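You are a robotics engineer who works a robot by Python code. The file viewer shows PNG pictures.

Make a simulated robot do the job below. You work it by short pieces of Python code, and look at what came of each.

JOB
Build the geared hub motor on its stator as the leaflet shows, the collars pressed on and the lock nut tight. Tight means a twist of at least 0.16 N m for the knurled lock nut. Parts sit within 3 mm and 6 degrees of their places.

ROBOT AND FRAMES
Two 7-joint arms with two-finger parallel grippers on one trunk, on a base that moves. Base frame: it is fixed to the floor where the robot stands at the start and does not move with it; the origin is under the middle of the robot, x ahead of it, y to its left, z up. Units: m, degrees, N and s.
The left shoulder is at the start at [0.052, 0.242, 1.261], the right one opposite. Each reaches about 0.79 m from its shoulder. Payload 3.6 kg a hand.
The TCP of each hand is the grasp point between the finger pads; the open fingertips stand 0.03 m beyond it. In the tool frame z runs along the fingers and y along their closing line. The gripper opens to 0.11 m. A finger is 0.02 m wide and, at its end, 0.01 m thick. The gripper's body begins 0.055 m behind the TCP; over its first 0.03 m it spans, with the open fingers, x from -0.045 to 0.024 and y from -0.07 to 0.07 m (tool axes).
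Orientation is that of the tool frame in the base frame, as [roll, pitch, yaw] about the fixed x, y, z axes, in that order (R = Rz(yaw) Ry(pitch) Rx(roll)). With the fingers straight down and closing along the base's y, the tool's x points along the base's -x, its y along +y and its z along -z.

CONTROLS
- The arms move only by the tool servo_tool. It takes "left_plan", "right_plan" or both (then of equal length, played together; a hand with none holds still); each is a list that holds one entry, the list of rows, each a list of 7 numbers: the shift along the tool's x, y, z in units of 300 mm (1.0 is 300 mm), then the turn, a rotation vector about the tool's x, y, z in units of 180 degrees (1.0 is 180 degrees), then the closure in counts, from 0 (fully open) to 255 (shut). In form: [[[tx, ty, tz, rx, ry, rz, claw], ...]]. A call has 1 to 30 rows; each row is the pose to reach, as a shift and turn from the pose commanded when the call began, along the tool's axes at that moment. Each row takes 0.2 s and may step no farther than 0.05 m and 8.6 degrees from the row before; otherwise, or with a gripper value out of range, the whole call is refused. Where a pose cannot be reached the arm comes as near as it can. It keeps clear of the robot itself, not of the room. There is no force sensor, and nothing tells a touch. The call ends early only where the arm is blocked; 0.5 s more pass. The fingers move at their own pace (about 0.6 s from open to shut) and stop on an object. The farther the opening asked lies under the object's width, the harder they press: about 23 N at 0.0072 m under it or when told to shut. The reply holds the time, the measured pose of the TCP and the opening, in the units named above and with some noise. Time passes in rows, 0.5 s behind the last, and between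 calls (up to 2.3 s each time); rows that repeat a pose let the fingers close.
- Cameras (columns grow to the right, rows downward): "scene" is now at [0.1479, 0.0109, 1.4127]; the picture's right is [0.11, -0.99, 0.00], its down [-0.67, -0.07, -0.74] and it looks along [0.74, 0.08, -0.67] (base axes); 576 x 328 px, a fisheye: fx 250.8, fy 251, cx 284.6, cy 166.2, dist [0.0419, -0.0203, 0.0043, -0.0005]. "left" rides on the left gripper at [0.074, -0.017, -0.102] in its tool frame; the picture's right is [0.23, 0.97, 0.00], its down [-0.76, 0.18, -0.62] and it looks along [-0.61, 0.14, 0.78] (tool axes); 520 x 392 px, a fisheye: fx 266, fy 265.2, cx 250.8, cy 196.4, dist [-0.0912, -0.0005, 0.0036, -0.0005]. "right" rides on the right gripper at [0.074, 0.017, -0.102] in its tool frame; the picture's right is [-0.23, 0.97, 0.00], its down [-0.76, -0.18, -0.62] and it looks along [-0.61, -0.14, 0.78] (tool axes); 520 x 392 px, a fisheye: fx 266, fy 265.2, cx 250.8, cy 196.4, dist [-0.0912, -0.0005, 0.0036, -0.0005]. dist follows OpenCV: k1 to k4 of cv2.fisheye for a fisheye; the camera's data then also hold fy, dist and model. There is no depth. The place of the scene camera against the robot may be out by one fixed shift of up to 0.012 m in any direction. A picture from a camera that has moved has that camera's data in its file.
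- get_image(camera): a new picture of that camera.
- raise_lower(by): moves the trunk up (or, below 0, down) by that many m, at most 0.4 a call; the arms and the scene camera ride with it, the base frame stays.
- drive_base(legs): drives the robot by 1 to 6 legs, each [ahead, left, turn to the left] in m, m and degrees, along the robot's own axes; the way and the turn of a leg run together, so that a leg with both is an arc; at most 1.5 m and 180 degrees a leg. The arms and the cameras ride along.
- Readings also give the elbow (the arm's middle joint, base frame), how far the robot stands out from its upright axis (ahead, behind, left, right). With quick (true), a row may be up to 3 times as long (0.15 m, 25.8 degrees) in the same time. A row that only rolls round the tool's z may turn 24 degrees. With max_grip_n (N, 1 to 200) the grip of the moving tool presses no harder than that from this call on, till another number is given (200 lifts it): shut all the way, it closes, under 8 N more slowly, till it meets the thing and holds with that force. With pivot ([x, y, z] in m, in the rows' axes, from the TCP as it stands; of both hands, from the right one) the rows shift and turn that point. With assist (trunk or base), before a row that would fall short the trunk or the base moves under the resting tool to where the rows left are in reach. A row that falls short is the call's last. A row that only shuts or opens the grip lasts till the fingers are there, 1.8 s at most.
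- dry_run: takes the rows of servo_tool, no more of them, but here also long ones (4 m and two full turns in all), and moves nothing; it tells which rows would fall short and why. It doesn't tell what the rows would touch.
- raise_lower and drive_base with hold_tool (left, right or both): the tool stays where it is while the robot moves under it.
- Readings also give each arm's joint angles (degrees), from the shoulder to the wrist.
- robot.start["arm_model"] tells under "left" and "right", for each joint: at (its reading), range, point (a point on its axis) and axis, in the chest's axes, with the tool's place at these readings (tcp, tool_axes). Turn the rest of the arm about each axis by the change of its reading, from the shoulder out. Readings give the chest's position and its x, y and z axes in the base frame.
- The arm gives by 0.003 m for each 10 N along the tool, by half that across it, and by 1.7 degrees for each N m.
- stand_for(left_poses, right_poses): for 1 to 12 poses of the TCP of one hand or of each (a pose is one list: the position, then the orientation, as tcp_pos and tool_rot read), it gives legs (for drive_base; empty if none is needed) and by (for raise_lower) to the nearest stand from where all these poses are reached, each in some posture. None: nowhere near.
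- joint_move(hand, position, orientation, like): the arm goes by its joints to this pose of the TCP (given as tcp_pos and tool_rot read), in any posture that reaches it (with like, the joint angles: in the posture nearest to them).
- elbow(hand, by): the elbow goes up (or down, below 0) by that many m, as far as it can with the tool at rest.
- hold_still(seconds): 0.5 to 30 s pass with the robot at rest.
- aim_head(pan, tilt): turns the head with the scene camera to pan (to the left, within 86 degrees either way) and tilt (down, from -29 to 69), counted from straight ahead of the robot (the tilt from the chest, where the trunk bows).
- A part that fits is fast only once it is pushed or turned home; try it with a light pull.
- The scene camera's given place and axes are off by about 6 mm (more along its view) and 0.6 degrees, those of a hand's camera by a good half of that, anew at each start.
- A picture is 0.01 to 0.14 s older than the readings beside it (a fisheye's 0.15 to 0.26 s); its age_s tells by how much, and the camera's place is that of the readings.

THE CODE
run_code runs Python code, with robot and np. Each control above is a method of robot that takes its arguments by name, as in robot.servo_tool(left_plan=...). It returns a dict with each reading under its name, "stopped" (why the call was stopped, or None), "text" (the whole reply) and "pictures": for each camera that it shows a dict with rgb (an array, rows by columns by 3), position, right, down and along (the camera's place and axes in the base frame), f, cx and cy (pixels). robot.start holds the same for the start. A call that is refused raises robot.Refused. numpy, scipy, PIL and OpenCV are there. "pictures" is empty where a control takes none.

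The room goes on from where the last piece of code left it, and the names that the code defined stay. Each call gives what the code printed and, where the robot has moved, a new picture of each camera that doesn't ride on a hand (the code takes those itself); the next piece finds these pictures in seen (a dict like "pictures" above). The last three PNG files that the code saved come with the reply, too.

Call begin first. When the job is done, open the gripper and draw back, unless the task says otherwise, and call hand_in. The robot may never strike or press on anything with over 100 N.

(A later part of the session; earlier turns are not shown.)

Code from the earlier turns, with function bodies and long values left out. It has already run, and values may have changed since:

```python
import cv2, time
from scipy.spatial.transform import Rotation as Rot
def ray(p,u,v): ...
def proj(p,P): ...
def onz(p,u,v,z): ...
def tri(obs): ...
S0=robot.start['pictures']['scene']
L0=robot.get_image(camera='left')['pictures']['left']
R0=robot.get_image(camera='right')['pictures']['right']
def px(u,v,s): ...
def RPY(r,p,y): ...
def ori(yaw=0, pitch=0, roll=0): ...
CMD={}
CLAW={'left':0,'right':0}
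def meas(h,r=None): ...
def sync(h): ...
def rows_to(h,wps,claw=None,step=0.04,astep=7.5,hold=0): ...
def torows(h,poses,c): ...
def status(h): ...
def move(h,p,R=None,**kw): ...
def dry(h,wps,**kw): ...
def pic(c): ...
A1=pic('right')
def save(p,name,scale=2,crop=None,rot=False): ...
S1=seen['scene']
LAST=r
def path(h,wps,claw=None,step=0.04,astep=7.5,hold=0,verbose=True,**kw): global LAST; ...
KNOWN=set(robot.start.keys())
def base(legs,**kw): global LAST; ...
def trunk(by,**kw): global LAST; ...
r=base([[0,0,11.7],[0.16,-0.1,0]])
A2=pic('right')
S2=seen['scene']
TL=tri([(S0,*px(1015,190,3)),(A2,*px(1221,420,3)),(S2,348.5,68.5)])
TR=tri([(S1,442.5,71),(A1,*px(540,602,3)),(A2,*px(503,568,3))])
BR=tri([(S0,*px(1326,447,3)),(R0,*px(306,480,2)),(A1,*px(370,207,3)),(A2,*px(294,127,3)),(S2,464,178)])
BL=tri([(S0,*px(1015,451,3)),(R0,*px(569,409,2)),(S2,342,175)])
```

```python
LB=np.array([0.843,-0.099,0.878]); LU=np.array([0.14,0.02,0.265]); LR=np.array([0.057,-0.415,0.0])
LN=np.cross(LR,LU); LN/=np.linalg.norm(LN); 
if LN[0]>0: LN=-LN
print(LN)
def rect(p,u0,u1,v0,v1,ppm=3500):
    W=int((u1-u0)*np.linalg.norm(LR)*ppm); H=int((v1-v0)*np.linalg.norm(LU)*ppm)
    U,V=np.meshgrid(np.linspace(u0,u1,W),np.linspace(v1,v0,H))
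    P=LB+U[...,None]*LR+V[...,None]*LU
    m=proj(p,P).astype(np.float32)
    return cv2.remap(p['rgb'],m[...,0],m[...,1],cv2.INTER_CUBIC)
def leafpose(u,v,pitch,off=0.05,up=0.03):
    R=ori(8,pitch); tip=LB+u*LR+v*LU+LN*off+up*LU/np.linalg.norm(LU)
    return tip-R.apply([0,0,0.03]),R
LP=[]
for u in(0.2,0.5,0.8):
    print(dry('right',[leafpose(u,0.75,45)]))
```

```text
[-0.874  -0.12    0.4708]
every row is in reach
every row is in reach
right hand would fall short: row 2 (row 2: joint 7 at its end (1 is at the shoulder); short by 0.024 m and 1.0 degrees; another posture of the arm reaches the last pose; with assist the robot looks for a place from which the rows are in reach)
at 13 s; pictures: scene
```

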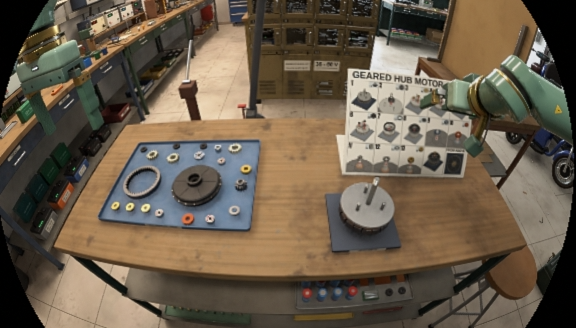

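```python
def multi(c,n=3):
    ps=[pic(c) for _ in range(n)]
    p=dict(ps[-1]); p['rgb']=np.mean([q['rgb'] for q in ps],0).round().astype(np.uint8)
    for k in('position','right','down','along'): p[k]=np.mean([q[k] for q in ps],0)
    return p
for i,u in enumerate((0.22,0.62)):
    move('right',*leafpose(u,0.8,48))
    p=multi('right'); LP.append(p)
    save(rect(p,u-0.3,u+0.4,0.25,1.0,4500),f'l{i}.png',1)
```

```text
right pos [ 0.9138 -0.1799  1.1603] err(mm) [-1.9  1.5  0.2] roterr [-0.1  0.4  0.2] gap 0.1101 J [105.8, 36.6, -103.1, 75.7, -134.3, 61.9, -141.2] t 14.0
right pos [ 0.9389 -0.3473  1.1609] err(mm) [0.4 0.1 0.8] roterr [-0.1  0.2  0.1] gap 0.1101 J [104.0, 52.0, -100.2, 68.2, -117.6, 52.1, -166.2] t 15.5
at 16 s; pictures: scene, l0.png, l1.png
```

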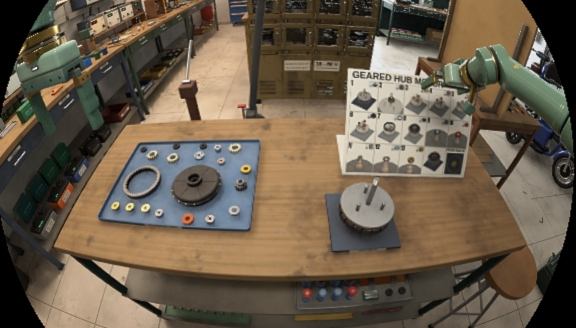

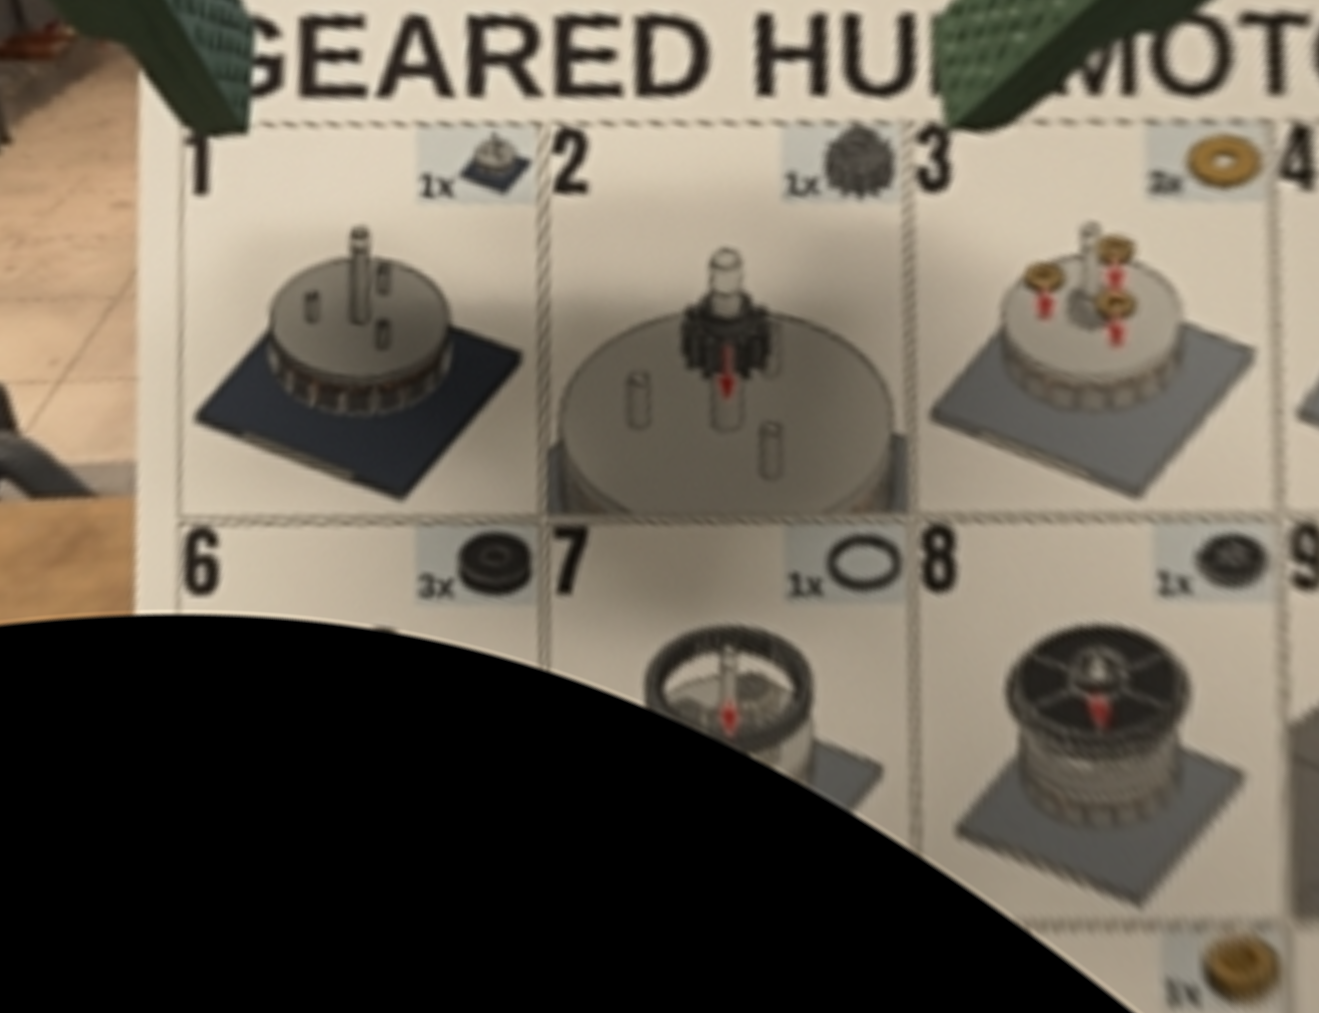

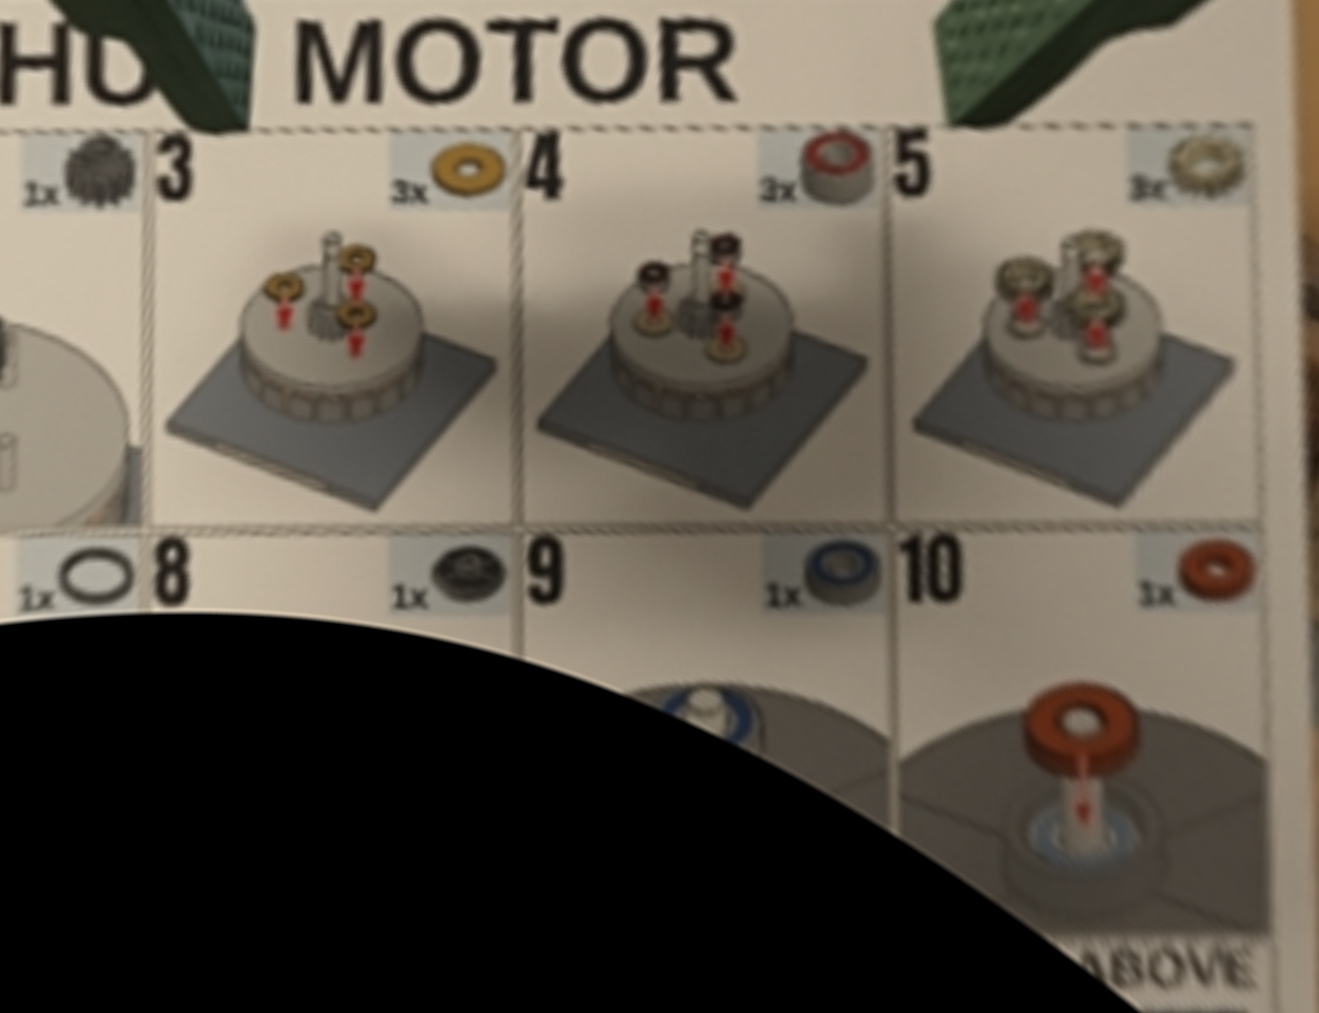

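```python
for i,u in enumerate((0.62,0.22)):
    move('right',*leafpose(u,0.52,32))
    p=multi('right'); LP.append(p)
    save(rect(p,u-0.3,u+0.4,0.0,0.7,4500),f'l{i}.png',1)
```

```text
right pos [ 0.9064 -0.3497  1.0929] err(mm) [0.7 2.4 1.7] roterr [ 0.1 -0.4  0.4] gap 0.1101 J [108.0, 48.3, -117.0, 65.2, -101.4, 55.7, -172.5] t 17.3
right pos [ 0.8845 -0.1848  1.092 ] err(mm) [1.6 1.3 0.8] roterr [-0.1 -0.2  0.1] gap 0.1101 J [110.2, 32.3, -119.9, 72.8, -111.5, 58.8, -145.9] t 19.0
at 19 s; pictures: scene, l0.png, l1.png
```

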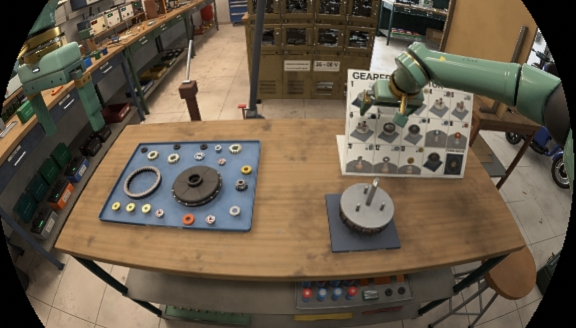

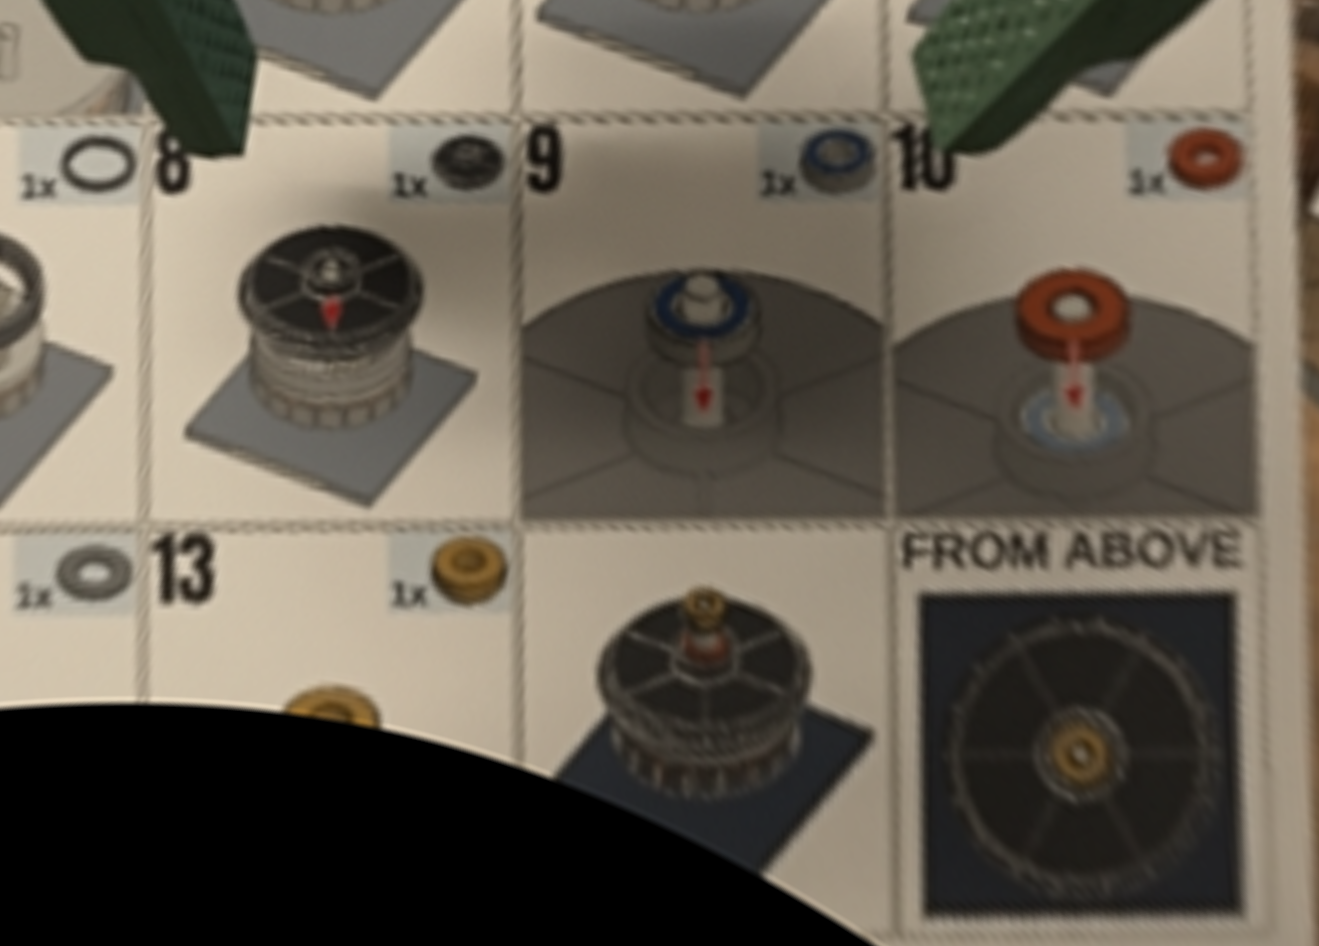

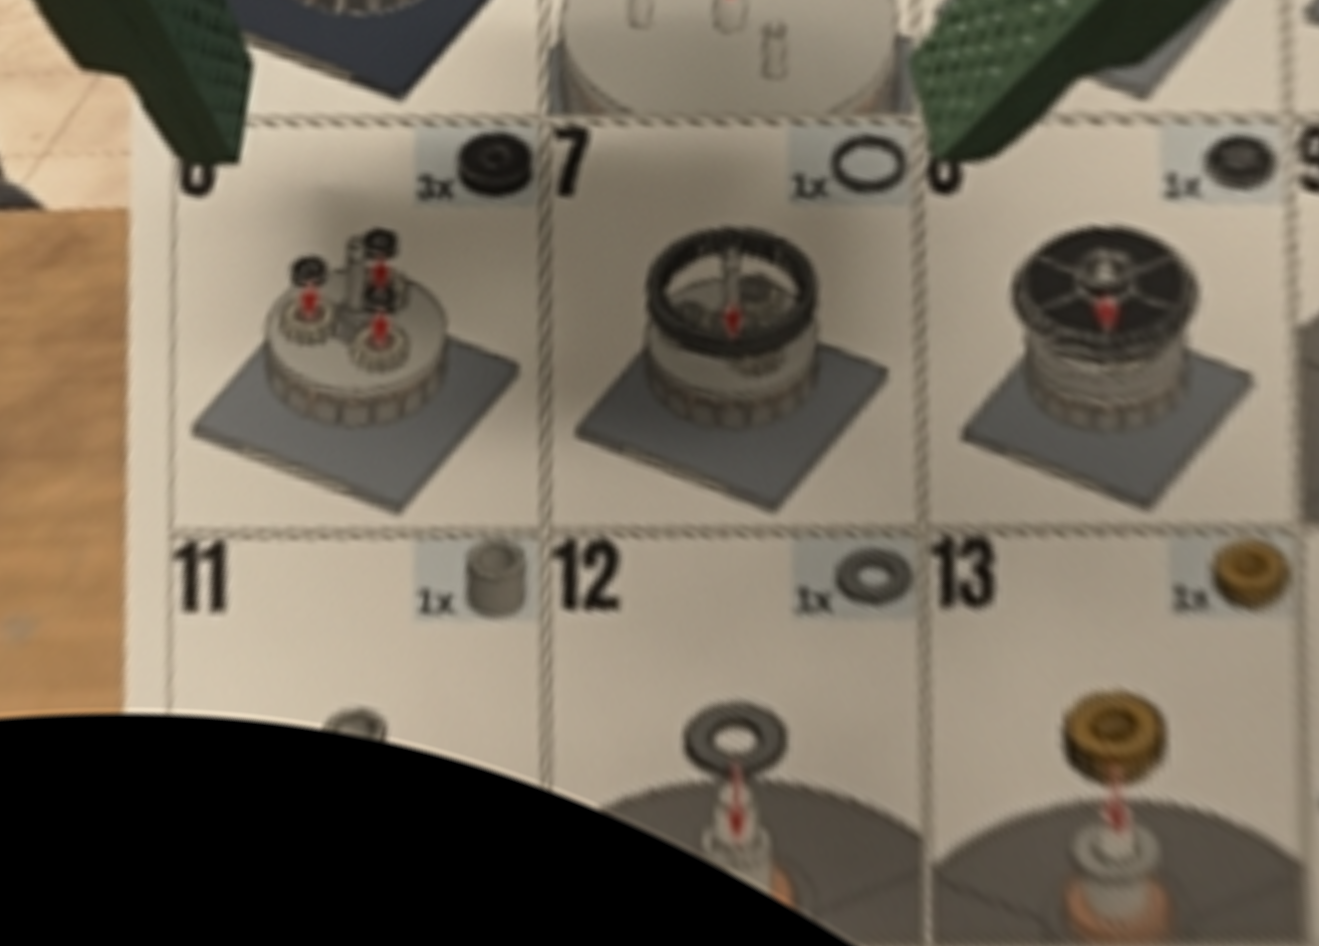

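```python
move('right',*leafpose(0.25,0.36,18,off=0.055))
p=multi('right'); LP.append(p)
save(rect(p,0.0,0.85,-0.02,0.45,4500),f'l0.png',1)
path('right',[([0.80,-0.2,1.13],ori(8,10)),([0.66,-0.165,1.10],ori(11.6,0))])
T1=multi('right'); save(T1,'a.png',3)
```

```text
right pos [ 0.8652 -0.2012  1.054 ] err(mm) [ 0.8  0.2 -0.3] roterr [0.2 0.  0.2] gap 0.1101 J [106.4, 30.0, -119.7, 63.8, -99.5, 68.8, -162.8] t 20.3
right pos [ 0.6604 -0.1652  1.1006] err(mm) [ 0.4 -0.2  0.6] roterr [-0.1 -0.3 -0. ] gap 0.1101 J [123.8, 38.5, -122.3, 106.8, -96.7, 85.0, -145.5] t 22.2
at 22 s; pictures: scene, l0.png, a.png
```

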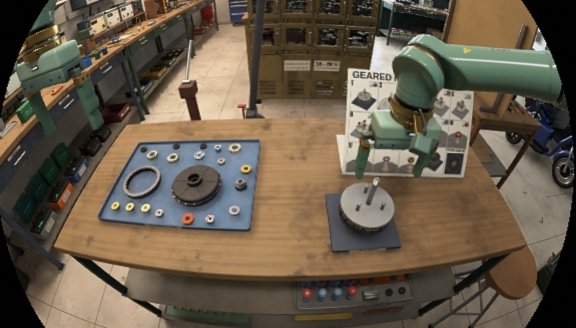

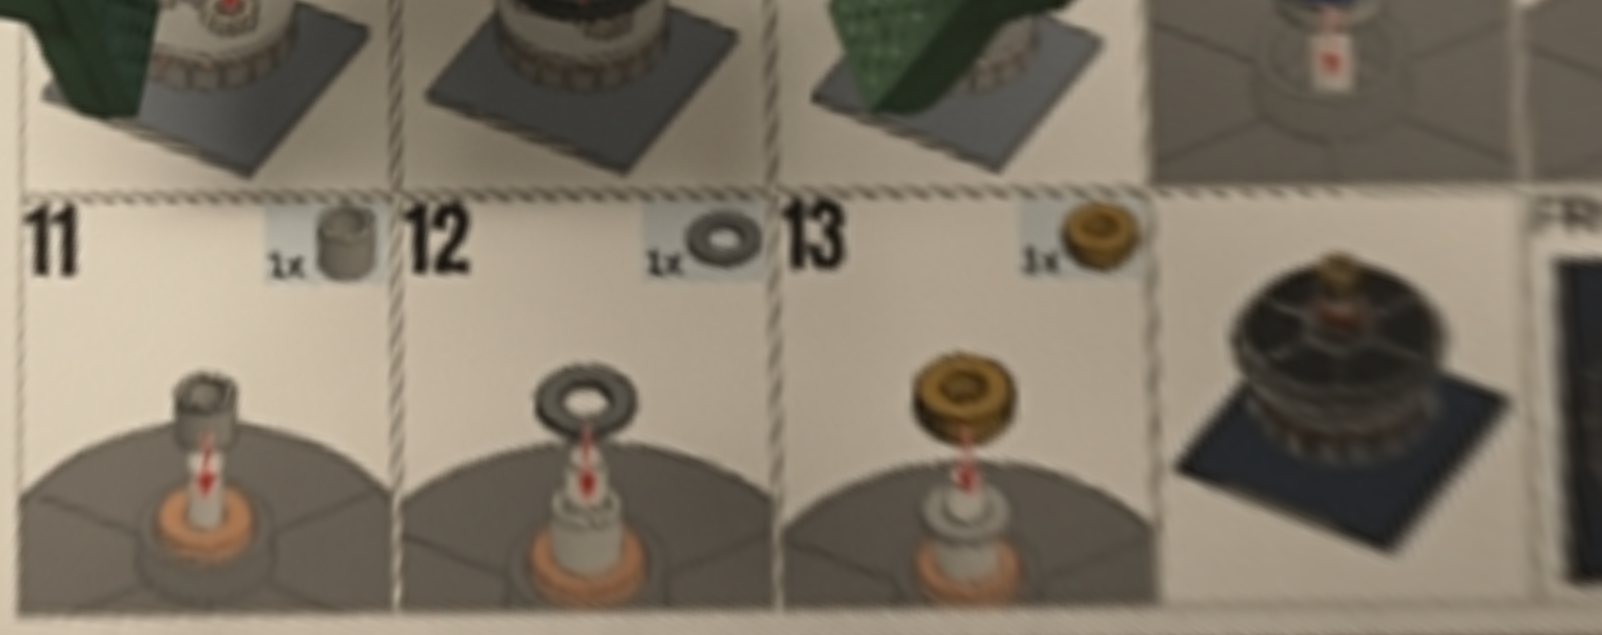

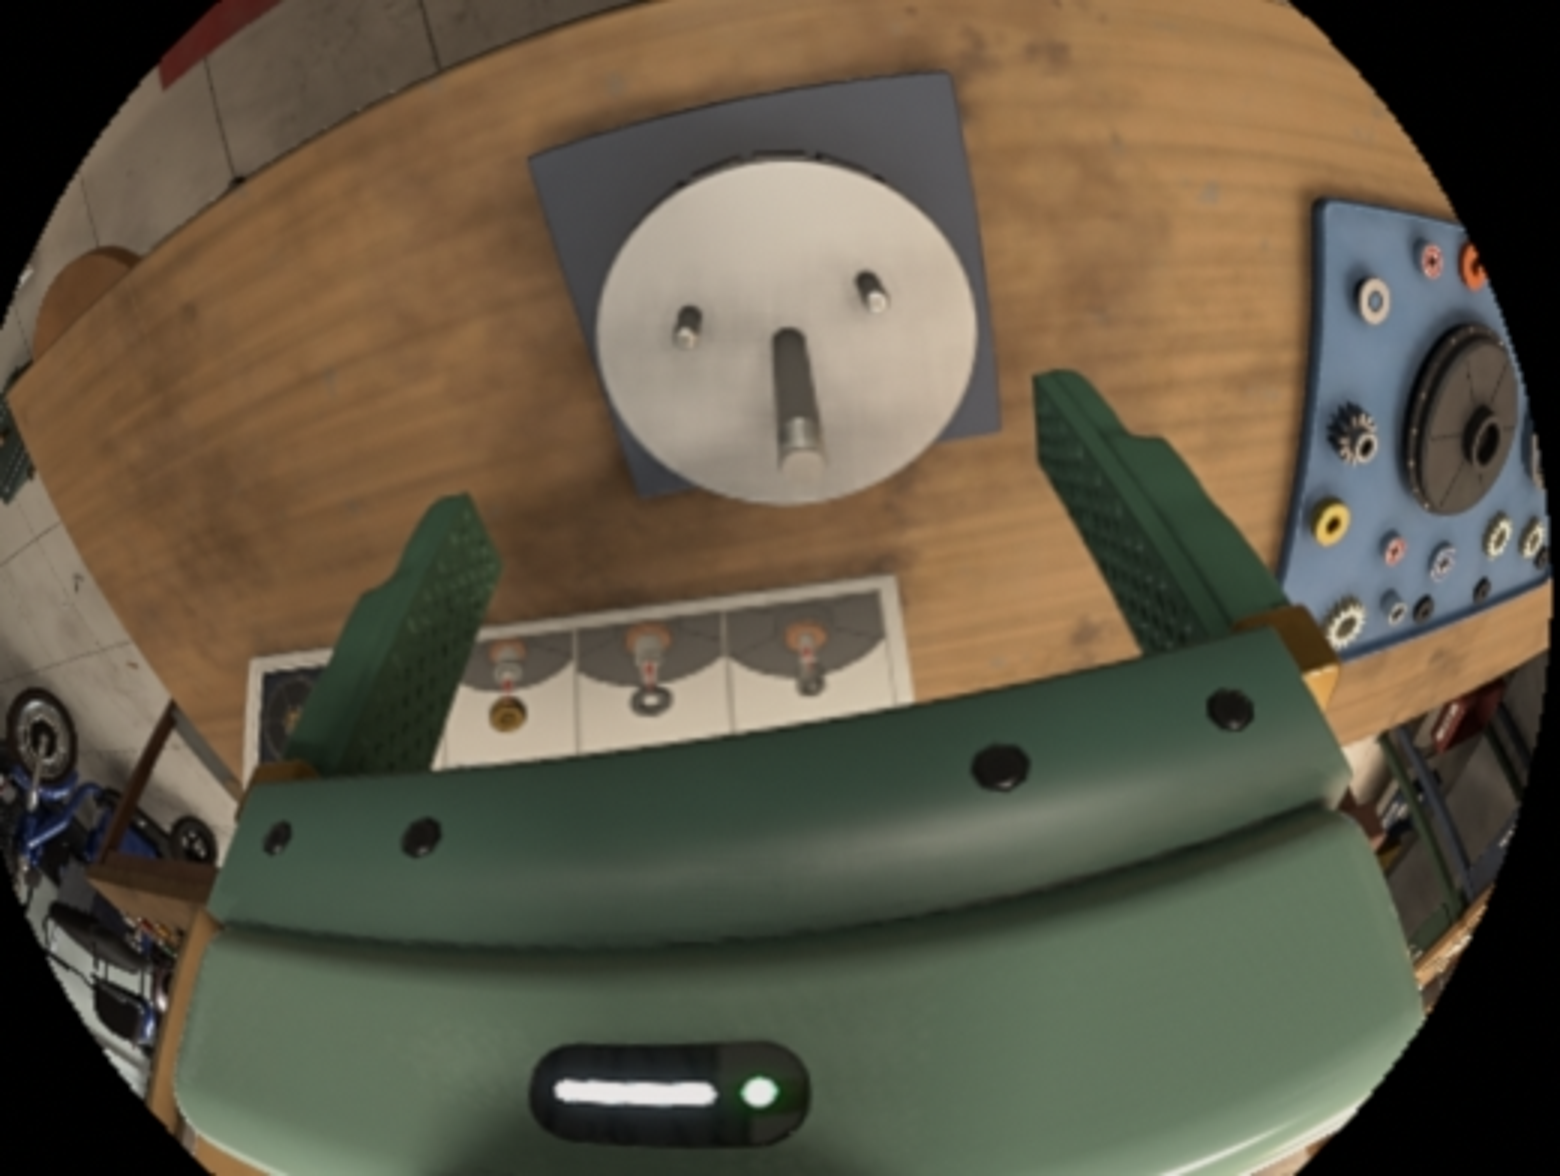

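```python
S3=seen['scene']; save(S3,'a.png',7,(90,125,275,240))
for u,v in[(115,206),(235,210),(152,155),(234,148),(246,169),(136,150)]: print(onz(S3,u,v,0.885))
def P6(p,R): return [*map(float,p),*map(float,R.as_euler('xyz',degrees=True))]
far=[P6(onz(S3,u,v,0.91),ori(11.6)) for u,v in[(115,206),(235,210),(143,151),(234,148)]]
print(robot.stand_for(left_poses=far+[P6([0.688,-0.157,0.97],ori(11.6)),P6([0.688,-0.157,1.08],ori(11.6))])['text'])
print(robot.stand_for(left_poses=far)['text'])
print(robot.stand_for(left_poses=[P6([0.688,-0.157,0.97],ori(11.6))])['text'])
```

```text
[0.5689 0.5191 0.885 ]
[0.6488 0.16   0.885 ]
[0.7909 0.5177 0.885 ]
[0.8771 0.244  0.885 ]
[0.7947 0.1763 0.885 ]
[0.8021 0.6017 0.885 ]
legs: [[0.075, 0.075, 0.0], [0.0, 0.0, -30.0]]
by: -0.1
legs: [[0.075, 0.075, 0.0], [0.0, 0.0, -15.0]]
by: -0.2
legs: [[0.075, -0.15, 0.0]]
by: 0.0
at 22 s; pictures: scene, a.png
```

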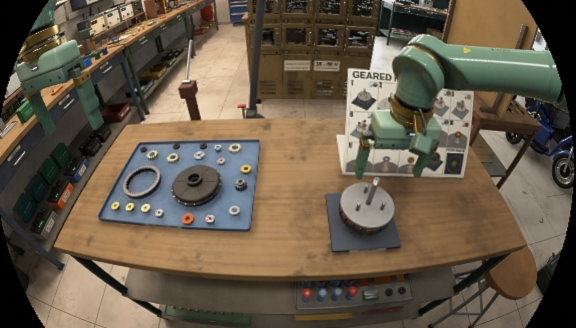

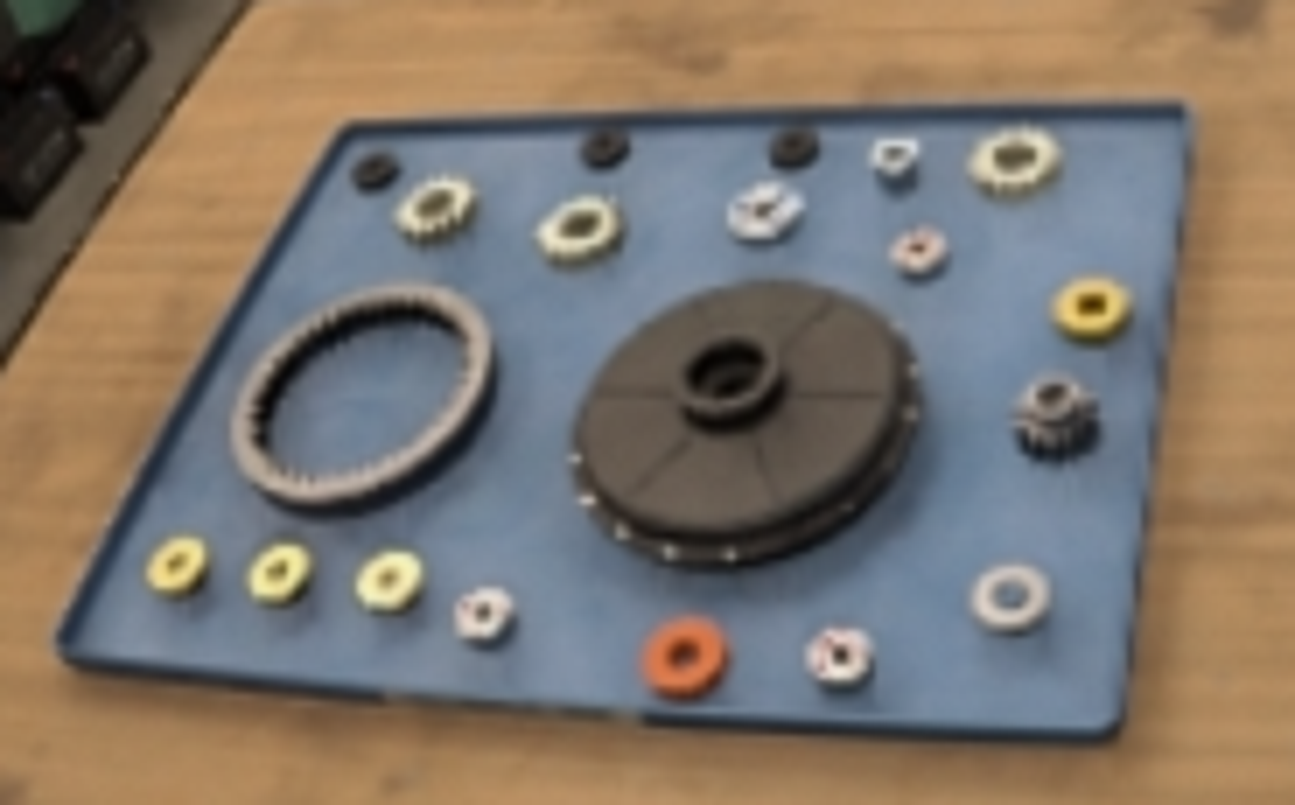

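```python
AM=robot.start['arm_model']
def fk_chest(h,q):
    m=AM[h]; R=np.eye(3); t=np.zeros(3); pts=[]; axs=[]
    for i in range(7):
        a=np.array(m['axis'][i]); a=a/np.linalg.norm(a); p=np.array(m['point'][i])
        pts.append(R@p+t); axs.append(R@a)
        Ri=Rot.from_rotvec(a*np.radians(q[i]-m['at'][i])).as_matrix()
        t=t+R@(p-Ri@p); R=R@Ri
    return R@np.array(m['tcp'])+t, R@np.array(m['tool_axes']).T, np.array(pts), np.array(axs)
def chest(r=None):
    r=r or LAST; return np.array(r['chest position']),np.array(r['chest axes']).T
def fk(h,q,ch=None):
    c,C=ch or chest(); p,R,pts,axs=fk_chest(h,q); return c+C@p,C@R,pts@C.T+c,axs@C.T
for h in('left','right'):
    p,R,_,_=fk(h,LAST[h+'_joint angles']); print(p,meas(h)[0],np.degrees((Rot.from_matrix(R)*meas(h)[1].inv()).magnitude()))
def ik(h,p,R,q0,ch=None,it=80,margin=5):
    q=np.array(q0,float); lo,hi=np.array(AM[h]['range']).T; lo=lo+margin; hi=hi-margin
    for _ in range(it):
        pp,RR,pts,axs=fk(h,q,ch); e=np.r_[p-pp,0.2*(R*Rot.from_matrix(RR).inv()).as_rotvec()]
        if np.linalg.norm(e)<2e-4: break
        J=np.vstack([np.cross(axs,pp-pts).T,0.2*axs.T])
        dq=np.degrees(J.T@np.linalg.solve(J@J.T+1e-4*np.eye(6),e)); dq*=min(1,15/np.abs(dq).max())
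        q=np.clip(q+dq,lo,hi)
    return q,np.linalg.norm(e)
move('right',[0.62,-0.33,1.22],ori(11.6,10))
r=trunk(-0.1); print(r['text'])
```

```text
[0.504  0.3469 1.265 ] [0.505  0.3467 1.2656] 0.24422155651347371
[ 0.659  -0.1653  1.1003] [ 0.6604 -0.1652  1.1006] 0.06955312372759842
right pos [ 0.621  -0.3296  1.22  ] err(mm) [1.  0.4 0. ] roterr [0.2 0.1 0.3] gap 0.1101 J [149.7, 72.3, -123.0, 120.6, -110.7, 112.6, -172.3] t 23.8
None [0.2349, -0.0539, 1.1625] [[0.9653, 0.1987, -0.1696], [-0.2016, 0.9795, 0.0], [0.1662, 0.0342, 0.9855]] [0.512, 0.309, 0.562, 0.61] [-0.277, 0.486]
time_s: 25.6
left_tcp_pos: [0.5295, 0.3533, 1.1396]
left_tool_rot: [180.0, -7.7, -168.0]
left_finger_gap: 0.11
left_joint angles: [155.4, 55.0, -133.1, 101.8, 164.2, -119.4, 76.5]
left_elbow: [0.2817, 0.4473, 1.3124]
right_tcp_pos: [0.621, -0.3319, 1.1205]
right_tool_rot: [179.9, 10.1, -168.0]
right_finger_gap: 0.1101
right_joint angles: [159.3, 76.4, -124.0, 126.0, -112.3, 117.4, -172.7]
right_elbow: [0.4275, -0.5687, 1.2308]
trunk travel left (down, up): [-0.277, 0.486]
robot x, y, heading: [0.1732, -0.0645, 11.6]
stands out: [0.512, 0.309, 0.562, 0.61]
chest position: [0.2349, -0.0539, 1.1625]
chest axes: [[0.9653, 0.1987, -0.1696], [-0.2016, 0.9795, 0.0], [0.1662, 0.0342, 0.9855]]
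head pan, tilt: [0.0, 45.1]
the left hand was carried 0.026 m aside
at 26 s; pictures: scene
```

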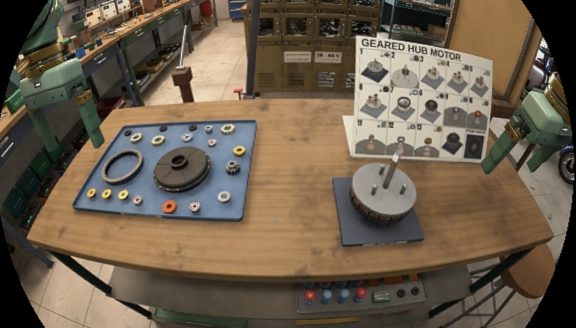

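```python
rng=np.random.default_rng(0)
def sols(h,p,R,ch=None,n=30):
    lo,hi=np.array(AM[h]['range']).T; out=[]
    for _ in range(n):
        q,e=ik(h,np.array(p),R,rng.uniform(lo,hi),ch)
        if e<5e-4:
            el=fk(h,q,ch)[2][3]; out.append((min((q-lo).min(),(hi-q).min()),q,el))
    return sorted(out,key=lambda x:-x[0])
for p in([0.62,0.3,1.0],[0.62,0.0,1.0]):
    print(p)
    for m,q,el in sols('left',p,ori(0),n=50)[:14]: print(round(m),q.round(),el.round(2))
```

```text
[0.62, 0.3, 1.0]
33 [  94.   50.  -76.  100.  131. -124.   80.] [0.38 0.45 1.14]
15 [ 134.   43. -132.  100.  136.  -83.   56.] [0.37 0.42 1.28]
12 [  75.   44.  -50.  100.  139. -152.   99.] [0.39 0.43 1.08]
11 [ 136.   42. -136.  100.  137.  -80.   54.] [0.37 0.42 1.29]
5 [  79.   46.  -55.  100. -159.  145.  158.] [0.38 0.44 1.09]
5 [-40. 142.  37. 100. 140. -75.  49.] [0.38 0.4  1.31]
5 [  73.   42.  -46.  100.  143. -159.  104.] [0.39 0.42 1.07]
5 [  73.   42.  -46.  100.  143. -159.  104.] [0.39 0.42 1.07]
5 [-61. 131.  69. 100. 132. -99.  66.] [0.37 0.44 1.22]
5 [  79.   46.  -55.  100. -159.  145.  158.] [0.38 0.44 1.09]
5 [  79.   46.  -55.  100. -159.  144.  158.] [0.38 0.44 1.09]
5 [-40. 142.  37. 100. 140. -75.  49.] [0.38 0.4  1.31]
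5 [-40. 142.  37. 100. 140. -75.  49.] [0.38 0.4  1.31]
5 [  85.   48.  -65.  100. -147.  134.  167.] [0.38 0.44 1.12]
[0.62, 0.0, 1.0]
31 [ 102.    8.  -87.   93.  130. -114.  110.] [0.51 0.27 1.17]
28 [ 123.    5. -111.   93.  -91.   84. -136.] [0.49 0.25 1.27]
27 [ 101.    8.  -86.   93. -126.  115. -145.] [0.51 0.27 1.17]
26 [ 100.    8.  -85.   93. -128.  117. -146.] [0.51 0.27 1.16]
21 [  86.    5.  -69.   93.  133. -143.  127.] [0.51 0.25 1.1 ]
19 [  94.    7.  -78.   93. -141.  127. -153.] [0.51 0.26 1.13]
19 [ 136.   -3. -128.   93.  -65.   67. -141.] [0.47 0.2  1.33]
19 [ 137.   -3. -128.   93.  -65.   66. -141.] [0.47 0.2  1.33]
18 [ 137.   -3. -129.   93.  -64.   66. -141.] [0.47 0.2  1.33]
14 [ 136.   -2. -127.   93.  150.  -68.   77.] [0.47 0.21 1.33]
5 [ 147.  -13. -142.   93.  -37.   56. -154.] [0.44 0.14 1.36]
5 [ 141.   -7. -134.   93.  159.  -61.   68.] [0.46 0.18 1.35]
at 26 s; pictures: none, as the robot has not moved
```

```python
S4=seen['scene']
def shoulder(x,y,hd,drop,side=1):
    a=np.radians(hd); ah=np.array([np.cos(a),np.sin(a)]); lf=np.array([-np.sin(a),np.cos(a)])
    return np.r_[np.array([x,y])+ah*(0.054+0.28*drop)+side*lf*0.2416,1.262-drop]
pts=[onz(S3,u,v,0.89) for u,v in[(115,206),(234,210),(143.5,149.5),(176,146),(203,146),(218,147),(235,147.5),(246,169)]]
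print(np.array(pts))
W=[p*[1,1,0]+[0,0,0.915+0.19] for p in pts]+[np.array([0.70,-0.19,0.97+0.19]),np.array([0.725,-0.15,0.97+0.19]),np.array([0.688,-0.157,1.08+0.19])]
n=np.array([np.cos(np.radians(11.7)),np.sin(np.radians(11.7))]); res=[]
for drop in(0.1,0.15,0.2):
  for hd in np.arange(-20,13,4):
    a=np.radians(hd); ah=np.array([np.cos(a),np.sin(a)]); lf=np.array([-np.sin(a),np.cos(a)])
    ext=max(0.21*ah@n,(0.18*ah+0.26*lf)@n)
    for gap in(0.06,):
      best=None
      for t in np.arange(-0.2,0.15,0.01):
        o=n*(0.49-gap-ext)+t*np.array([-n[1],n[0]]); s=shoulder(*o,hd,drop)
        d=[np.linalg.norm(w-s) for w in W]
        if best is None or max(d)<best[0]: best=(max(d),o,np.array(d))
      print(drop,hd,best[0].round(3),best[1].round(3),best[2].round(2))
q=LAST['left_joint angles']
for q4 in(2,15,30,45):
    qq=list(q); qq[3]=q4; p,R,P_,_=fk('left',qq); print(q4,np.linalg.norm(p-0.19*R[:,2]-P_[1]))
```

```text
[[0.5665 0.5138 0.89  ]
 [0.645  0.1606 0.89  ]
 [0.8054 0.565  0.89  ]
 [0.8445 0.4461 0.89  ]
 [0.8618 0.3486 0.89  ]
 [0.8665 0.2955 0.89  ]
 [0.8747 0.239  0.89  ]
 [0.7901 0.1742 0.89  ]]
0.1 -20 0.606 [0.131 0.058] [0.38 0.37 0.6  0.59 0.58 0.58 0.59 0.51 0.61 0.59 0.58]
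0.1 -16 0.607 [0.145 0.04 ] [0.39 0.37 0.61 0.59 0.58 0.58 0.59 0.51 0.6  0.59 0.58]
0.1 -12 0.608 [0.157 0.033] [0.39 0.37 0.61 0.59 0.58 0.58 0.59 0.51 0.6  0.59 0.58]
0.1 -8 0.608 [0.171 0.025] [0.39 0.37 0.61 0.59 0.59 0.58 0.59 0.51 0.61 0.6  0.58]
0.1 -4 0.609 [0.187 0.018] [0.39 0.38 0.61 0.59 0.59 0.59 0.59 0.51 0.61 0.6  0.59]
0.1 0 0.61 [0.203 0.011] [0.39 0.38 0.61 0.59 0.59 0.59 0.59 0.51 0.61 0.6  0.58]
0.1 4 0.61 [0.22  0.005] [0.39 0.38 0.61 0.59 0.59 0.59 0.59 0.51 0.61 0.6  0.58]
0.1 8 0.619 [0.224 0.006] [0.4  0.39 0.62 0.61 0.6  0.6  0.61 0.53 0.62 0.61 0.6 ]
0.1 12 0.634 [0.224 0.005] [0.41 0.41 0.63 0.62 0.62 0.62 0.62 0.55 0.63 0.62 0.61]
0.15 -20 0.595 [0.133 0.048] [0.38 0.35 0.59 0.58 0.57 0.56 0.57 0.49 0.59 0.58 0.57]
0.15 -16 0.595 [0.145 0.04 ] [0.38 0.35 0.59 0.58 0.57 0.57 0.57 0.49 0.59 0.58 0.58]
0.15 -12 0.595 [0.157 0.033] [0.37 0.35 0.59 0.58 0.57 0.57 0.57 0.49 0.59 0.58 0.58]
0.15 -8 0.597 [0.171 0.025] [0.37 0.36 0.59 0.58 0.57 0.57 0.57 0.5  0.6  0.59 0.58]
0.15 -4 0.598 [0.189 0.008] [0.38 0.35 0.6  0.58 0.57 0.57 0.57 0.49 0.59 0.58 0.58]
0.15 0 0.598 [0.205 0.002] [0.38 0.35 0.6  0.58 0.57 0.57 0.57 0.49 0.59 0.58 0.58]
0.15 4 0.598 [ 0.222 -0.005] [0.38 0.35 0.6  0.58 0.57 0.57 0.57 0.49 0.59 0.58 0.58]
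0.15 8 0.607 [ 0.226 -0.004] [0.39 0.37 0.61 0.59 0.58 0.58 0.59 0.51 0.6  0.59 0.59]
0.15 12 0.621 [ 0.226 -0.004] [0.4  0.39 0.62 0.61 0.6  0.6  0.61 0.53 0.62 0.61 0.61]
0.2 -20 0.588 [0.133 0.048] [0.37 0.34 0.59 0.57 0.56 0.55 0.56 0.48 0.58 0.57 0.58]
0.2 -16 0.587 [0.145 0.04 ] [0.37 0.34 0.59 0.57 0.56 0.55 0.56 0.48 0.59 0.57 0.58]
0.2 -12 0.59 [0.157 0.033] [0.37 0.34 0.59 0.57 0.56 0.56 0.56 0.48 0.59 0.58 0.59]
0.2 -8 0.589 [0.173 0.015] [0.37 0.34 0.59 0.57 0.56 0.56 0.56 0.48 0.58 0.57 0.58]
0.2 -4 0.589 [0.189 0.008] [0.37 0.34 0.59 0.57 0.56 0.56 0.56 0.48 0.59 0.58 0.58]
0.2 0 0.588 [0.205 0.002] [0.37 0.34 0.59 0.57 0.56 0.56 0.56 0.48 0.59 0.58 0.59]
0.2 4 0.588 [ 0.222 -0.005] [0.37 0.34 0.59 0.57 0.56 0.56 0.56 0.48 0.59 0.58 0.59]
0.2 8 0.599 [ 0.228 -0.014] [0.38 0.35 0.6  0.58 0.57 0.57 0.57 0.49 0.59 0.58 0.59]
0.2 12 0.612 [ 0.228 -0.014] [0.39 0.37 0.61 0.6  0.59 0.59 0.59 0.51 0.61 0.6  0.61]
2 0.6009284402513133
15 0.6024891841028848
30 0.5946838500870361
45 0.5767197450883286
at 26 s; pictures: none, as the robot has not moved
```

```python
for tgt in [([0.42,0.62,1.08],ori(-10,-15)),([0.42,0.6,1.08],ori(-30,-15)),([0.40,0.6,1.1],ori(-60,-10))]:
    print(dry('left',[([0.56,0.45,1.1],ori(0,0)),tgt]))
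```

```text
every row is in reach
every row is in reach
every row is in reach
at 26 s; pictures: scene
```

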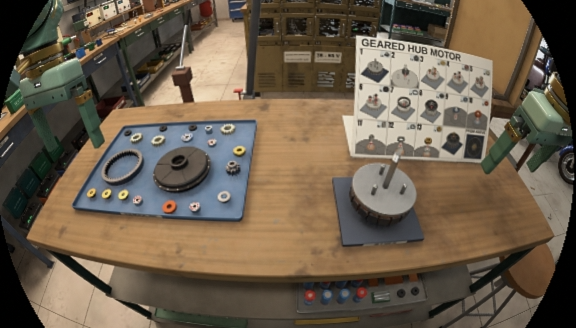

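```python
path('left',[([0.56,0.45,1.1],ori(0,0)),([0.40,0.6,1.1],ori(-60,-10))])
B1=pic('left'); save(B1,'a.png',2.5)
```

```text
left pos [0.3988 0.5992 1.0985] err(mm) [-1.2 -0.8 -1.5] roterr [-0.1  0.   0.1] gap 0.11 J [144.1, 91.5, -110.0, 92.9, 151.9, -161.8, -2.3] t 28.7
at 29 s; pictures: scene, a.png
```

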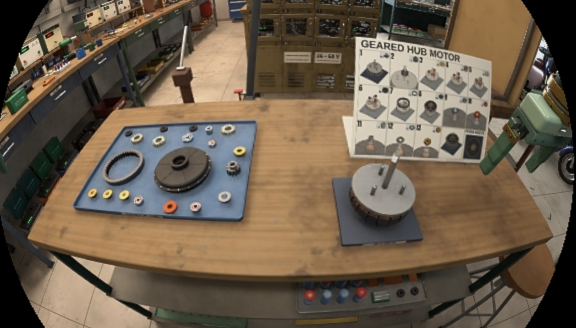

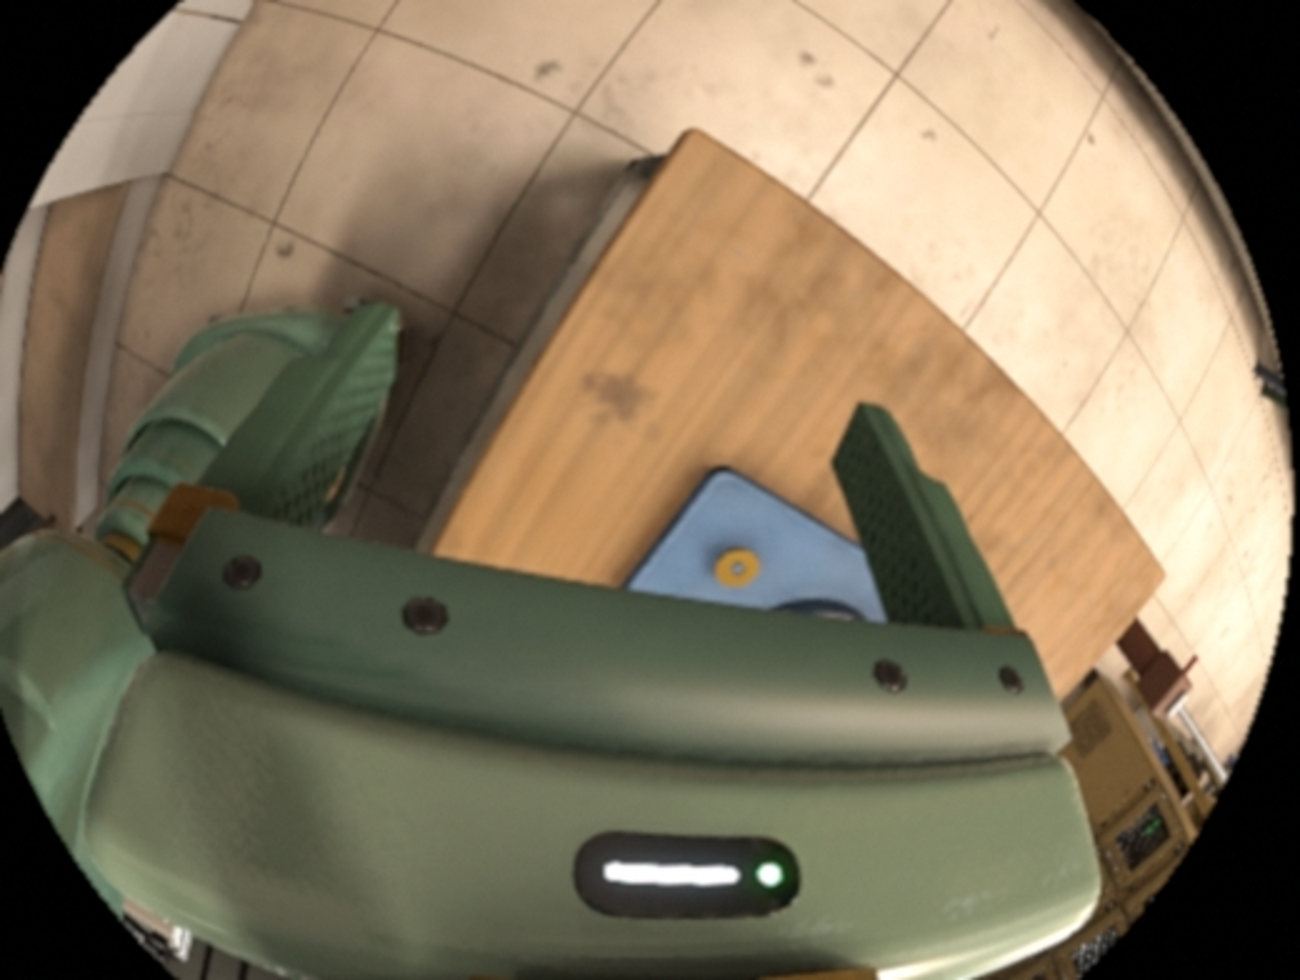

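```python
print(dry('left',[([0.38,0.48,1.08],ori(-90,5))]))
path('left',[([0.38,0.48,1.08],ori(-90,5))])
B2=pic('left'); save(B2,'a.png',2.5)
```

```text
every row is in reach
left pos [0.3804 0.4783 1.0801] err(mm) [ 0.4 -1.7  0.1] roterr [-0.1  0.2 -0.1] gap 0.11 J [127.1, 100.6, -92.2, 115.3, 165.0, -151.5, -20.1] t 30.3
at 30 s; pictures: scene, a.png
```

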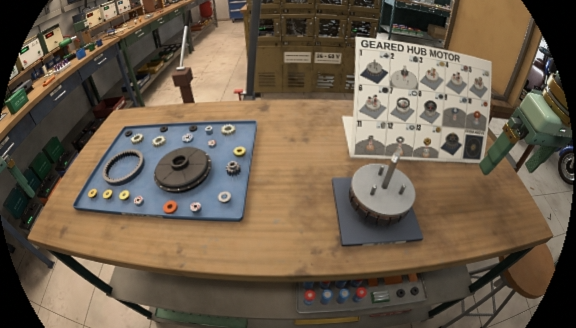

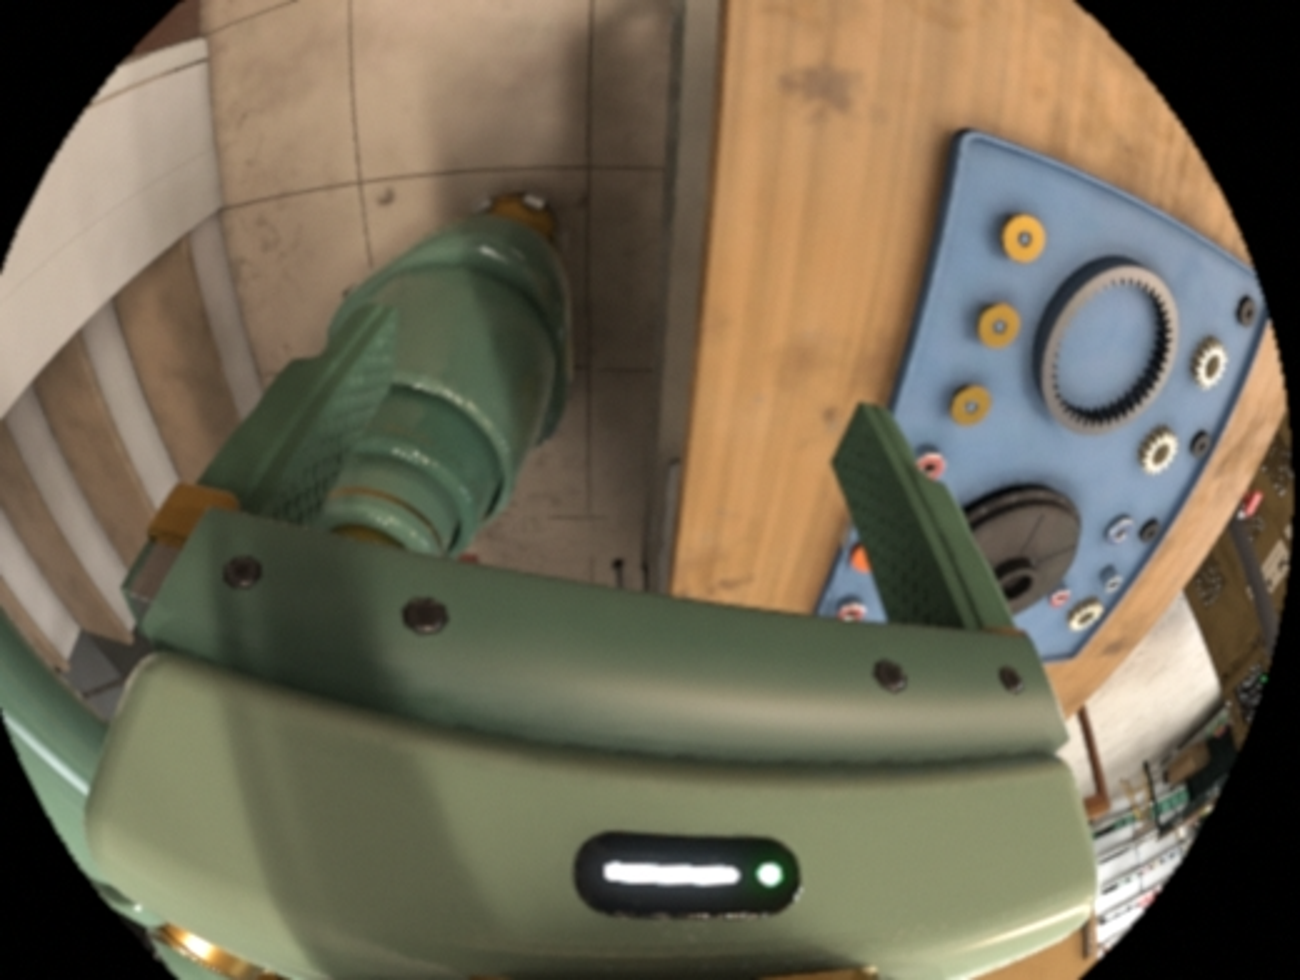

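```python
tn=np.array([np.cos(np.radians(11.7)),np.sin(np.radians(11.7)),0]); tt=np.array([-tn[1],tn[0],0])
def rep(p,u,v,zs):
    print((u,v),[(z,round(onz(p,*px(u,v,2.5),z)@tn,3),round(onz(p,*px(u,v,2.5),z)@tt,3)) for z in zs])
rep(B2,573,370,(0.1,0.2,0.3)); rep(B2,555,225,(0.05,0.15));rep(B2,525,194,(0.05,0.15)); rep(B2,500,510,(0.5,0.6,0.7,0.8))
rep(B2,668,200,(0.1,0.2)); rep(B2,655,400,(0.1,0.2)); rep(B2,679,200,(0.4,0.5)); rep(B2,709,200,(0.84,0.88)); rep(B2,678,550,(0.84,0.88))
print(np.r_[LAST['robot x, y, heading'][:2],0]@np.array([tn,tt]).T)
print('washer',tri([(B1,*px(737,568,2.5)),(B2,*px(1023,238,2.5)),(L0,*px(637,316,2))]))
print('tray corner',tri([(B1,*px(722,468,2.5)),(B2,*px(960,129,2.5)),(L0,*px(684,279,2))]))
```

```text
(573, 370) [(0.1, np.float64(0.357), np.float64(-0.218)), (0.2, np.float64(0.368), np.float64(-0.153)), (0.3, np.float64(0.378), np.float64(-0.089))]
(555, 225) [(0.05, np.float64(0.324), np.float64(0.067)), (0.15, np.float64(0.337), np.float64(0.104))]
(525, 194) [(0.05, np.float64(0.272), np.float64(0.13)), (0.15, np.float64(0.289), np.float64(0.161))]
(500, 510) [(0.5, np.float64(0.285), np.float64(-0.204)), (0.6, np.float64(0.312), np.float64(-0.103)), (0.7, np.float64(0.34), np.float64(-0.002)), (0.8, np.float64(0.367), np.float64(0.099))]
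(668, 200) [(0.1, np.float64(0.521), np.float64(0.137)), (0.2, np.float64(0.516), np.float64(0.169))]
(655, 400) [(0.1, np.float64(0.518), np.float64(-0.284)), (0.2, np.float64(0.513), np.float64(-0.213))]
(679, 200) [(0.4, np.float64(0.52), np.float64(0.233)), (0.5, np.float64(0.513), np.float64(0.264))]
(709, 200) [(0.84, np.float64(0.507), np.float64(0.373)), (0.88, np.float64(0.502), np.float64(0.385))]
(678, 550) [(0.84, np.float64(0.509), np.float64(0.104)), (0.88, np.float64(0.504), np.float64(0.149))]
[ 0.1566 -0.0983]
washer (array([0.5714, 0.5226, 0.888 ]), [[-0.2, -0.4], [-1.4, -0.1], [0.2, 1.2]])
tray corner (array([0.5173, 0.5607, 0.8801]), [[-0.7, -0.9], [-0.8, 0.2], [0.0, 1.2]])
at 30 s; pictures: none, as the robot has not moved
```

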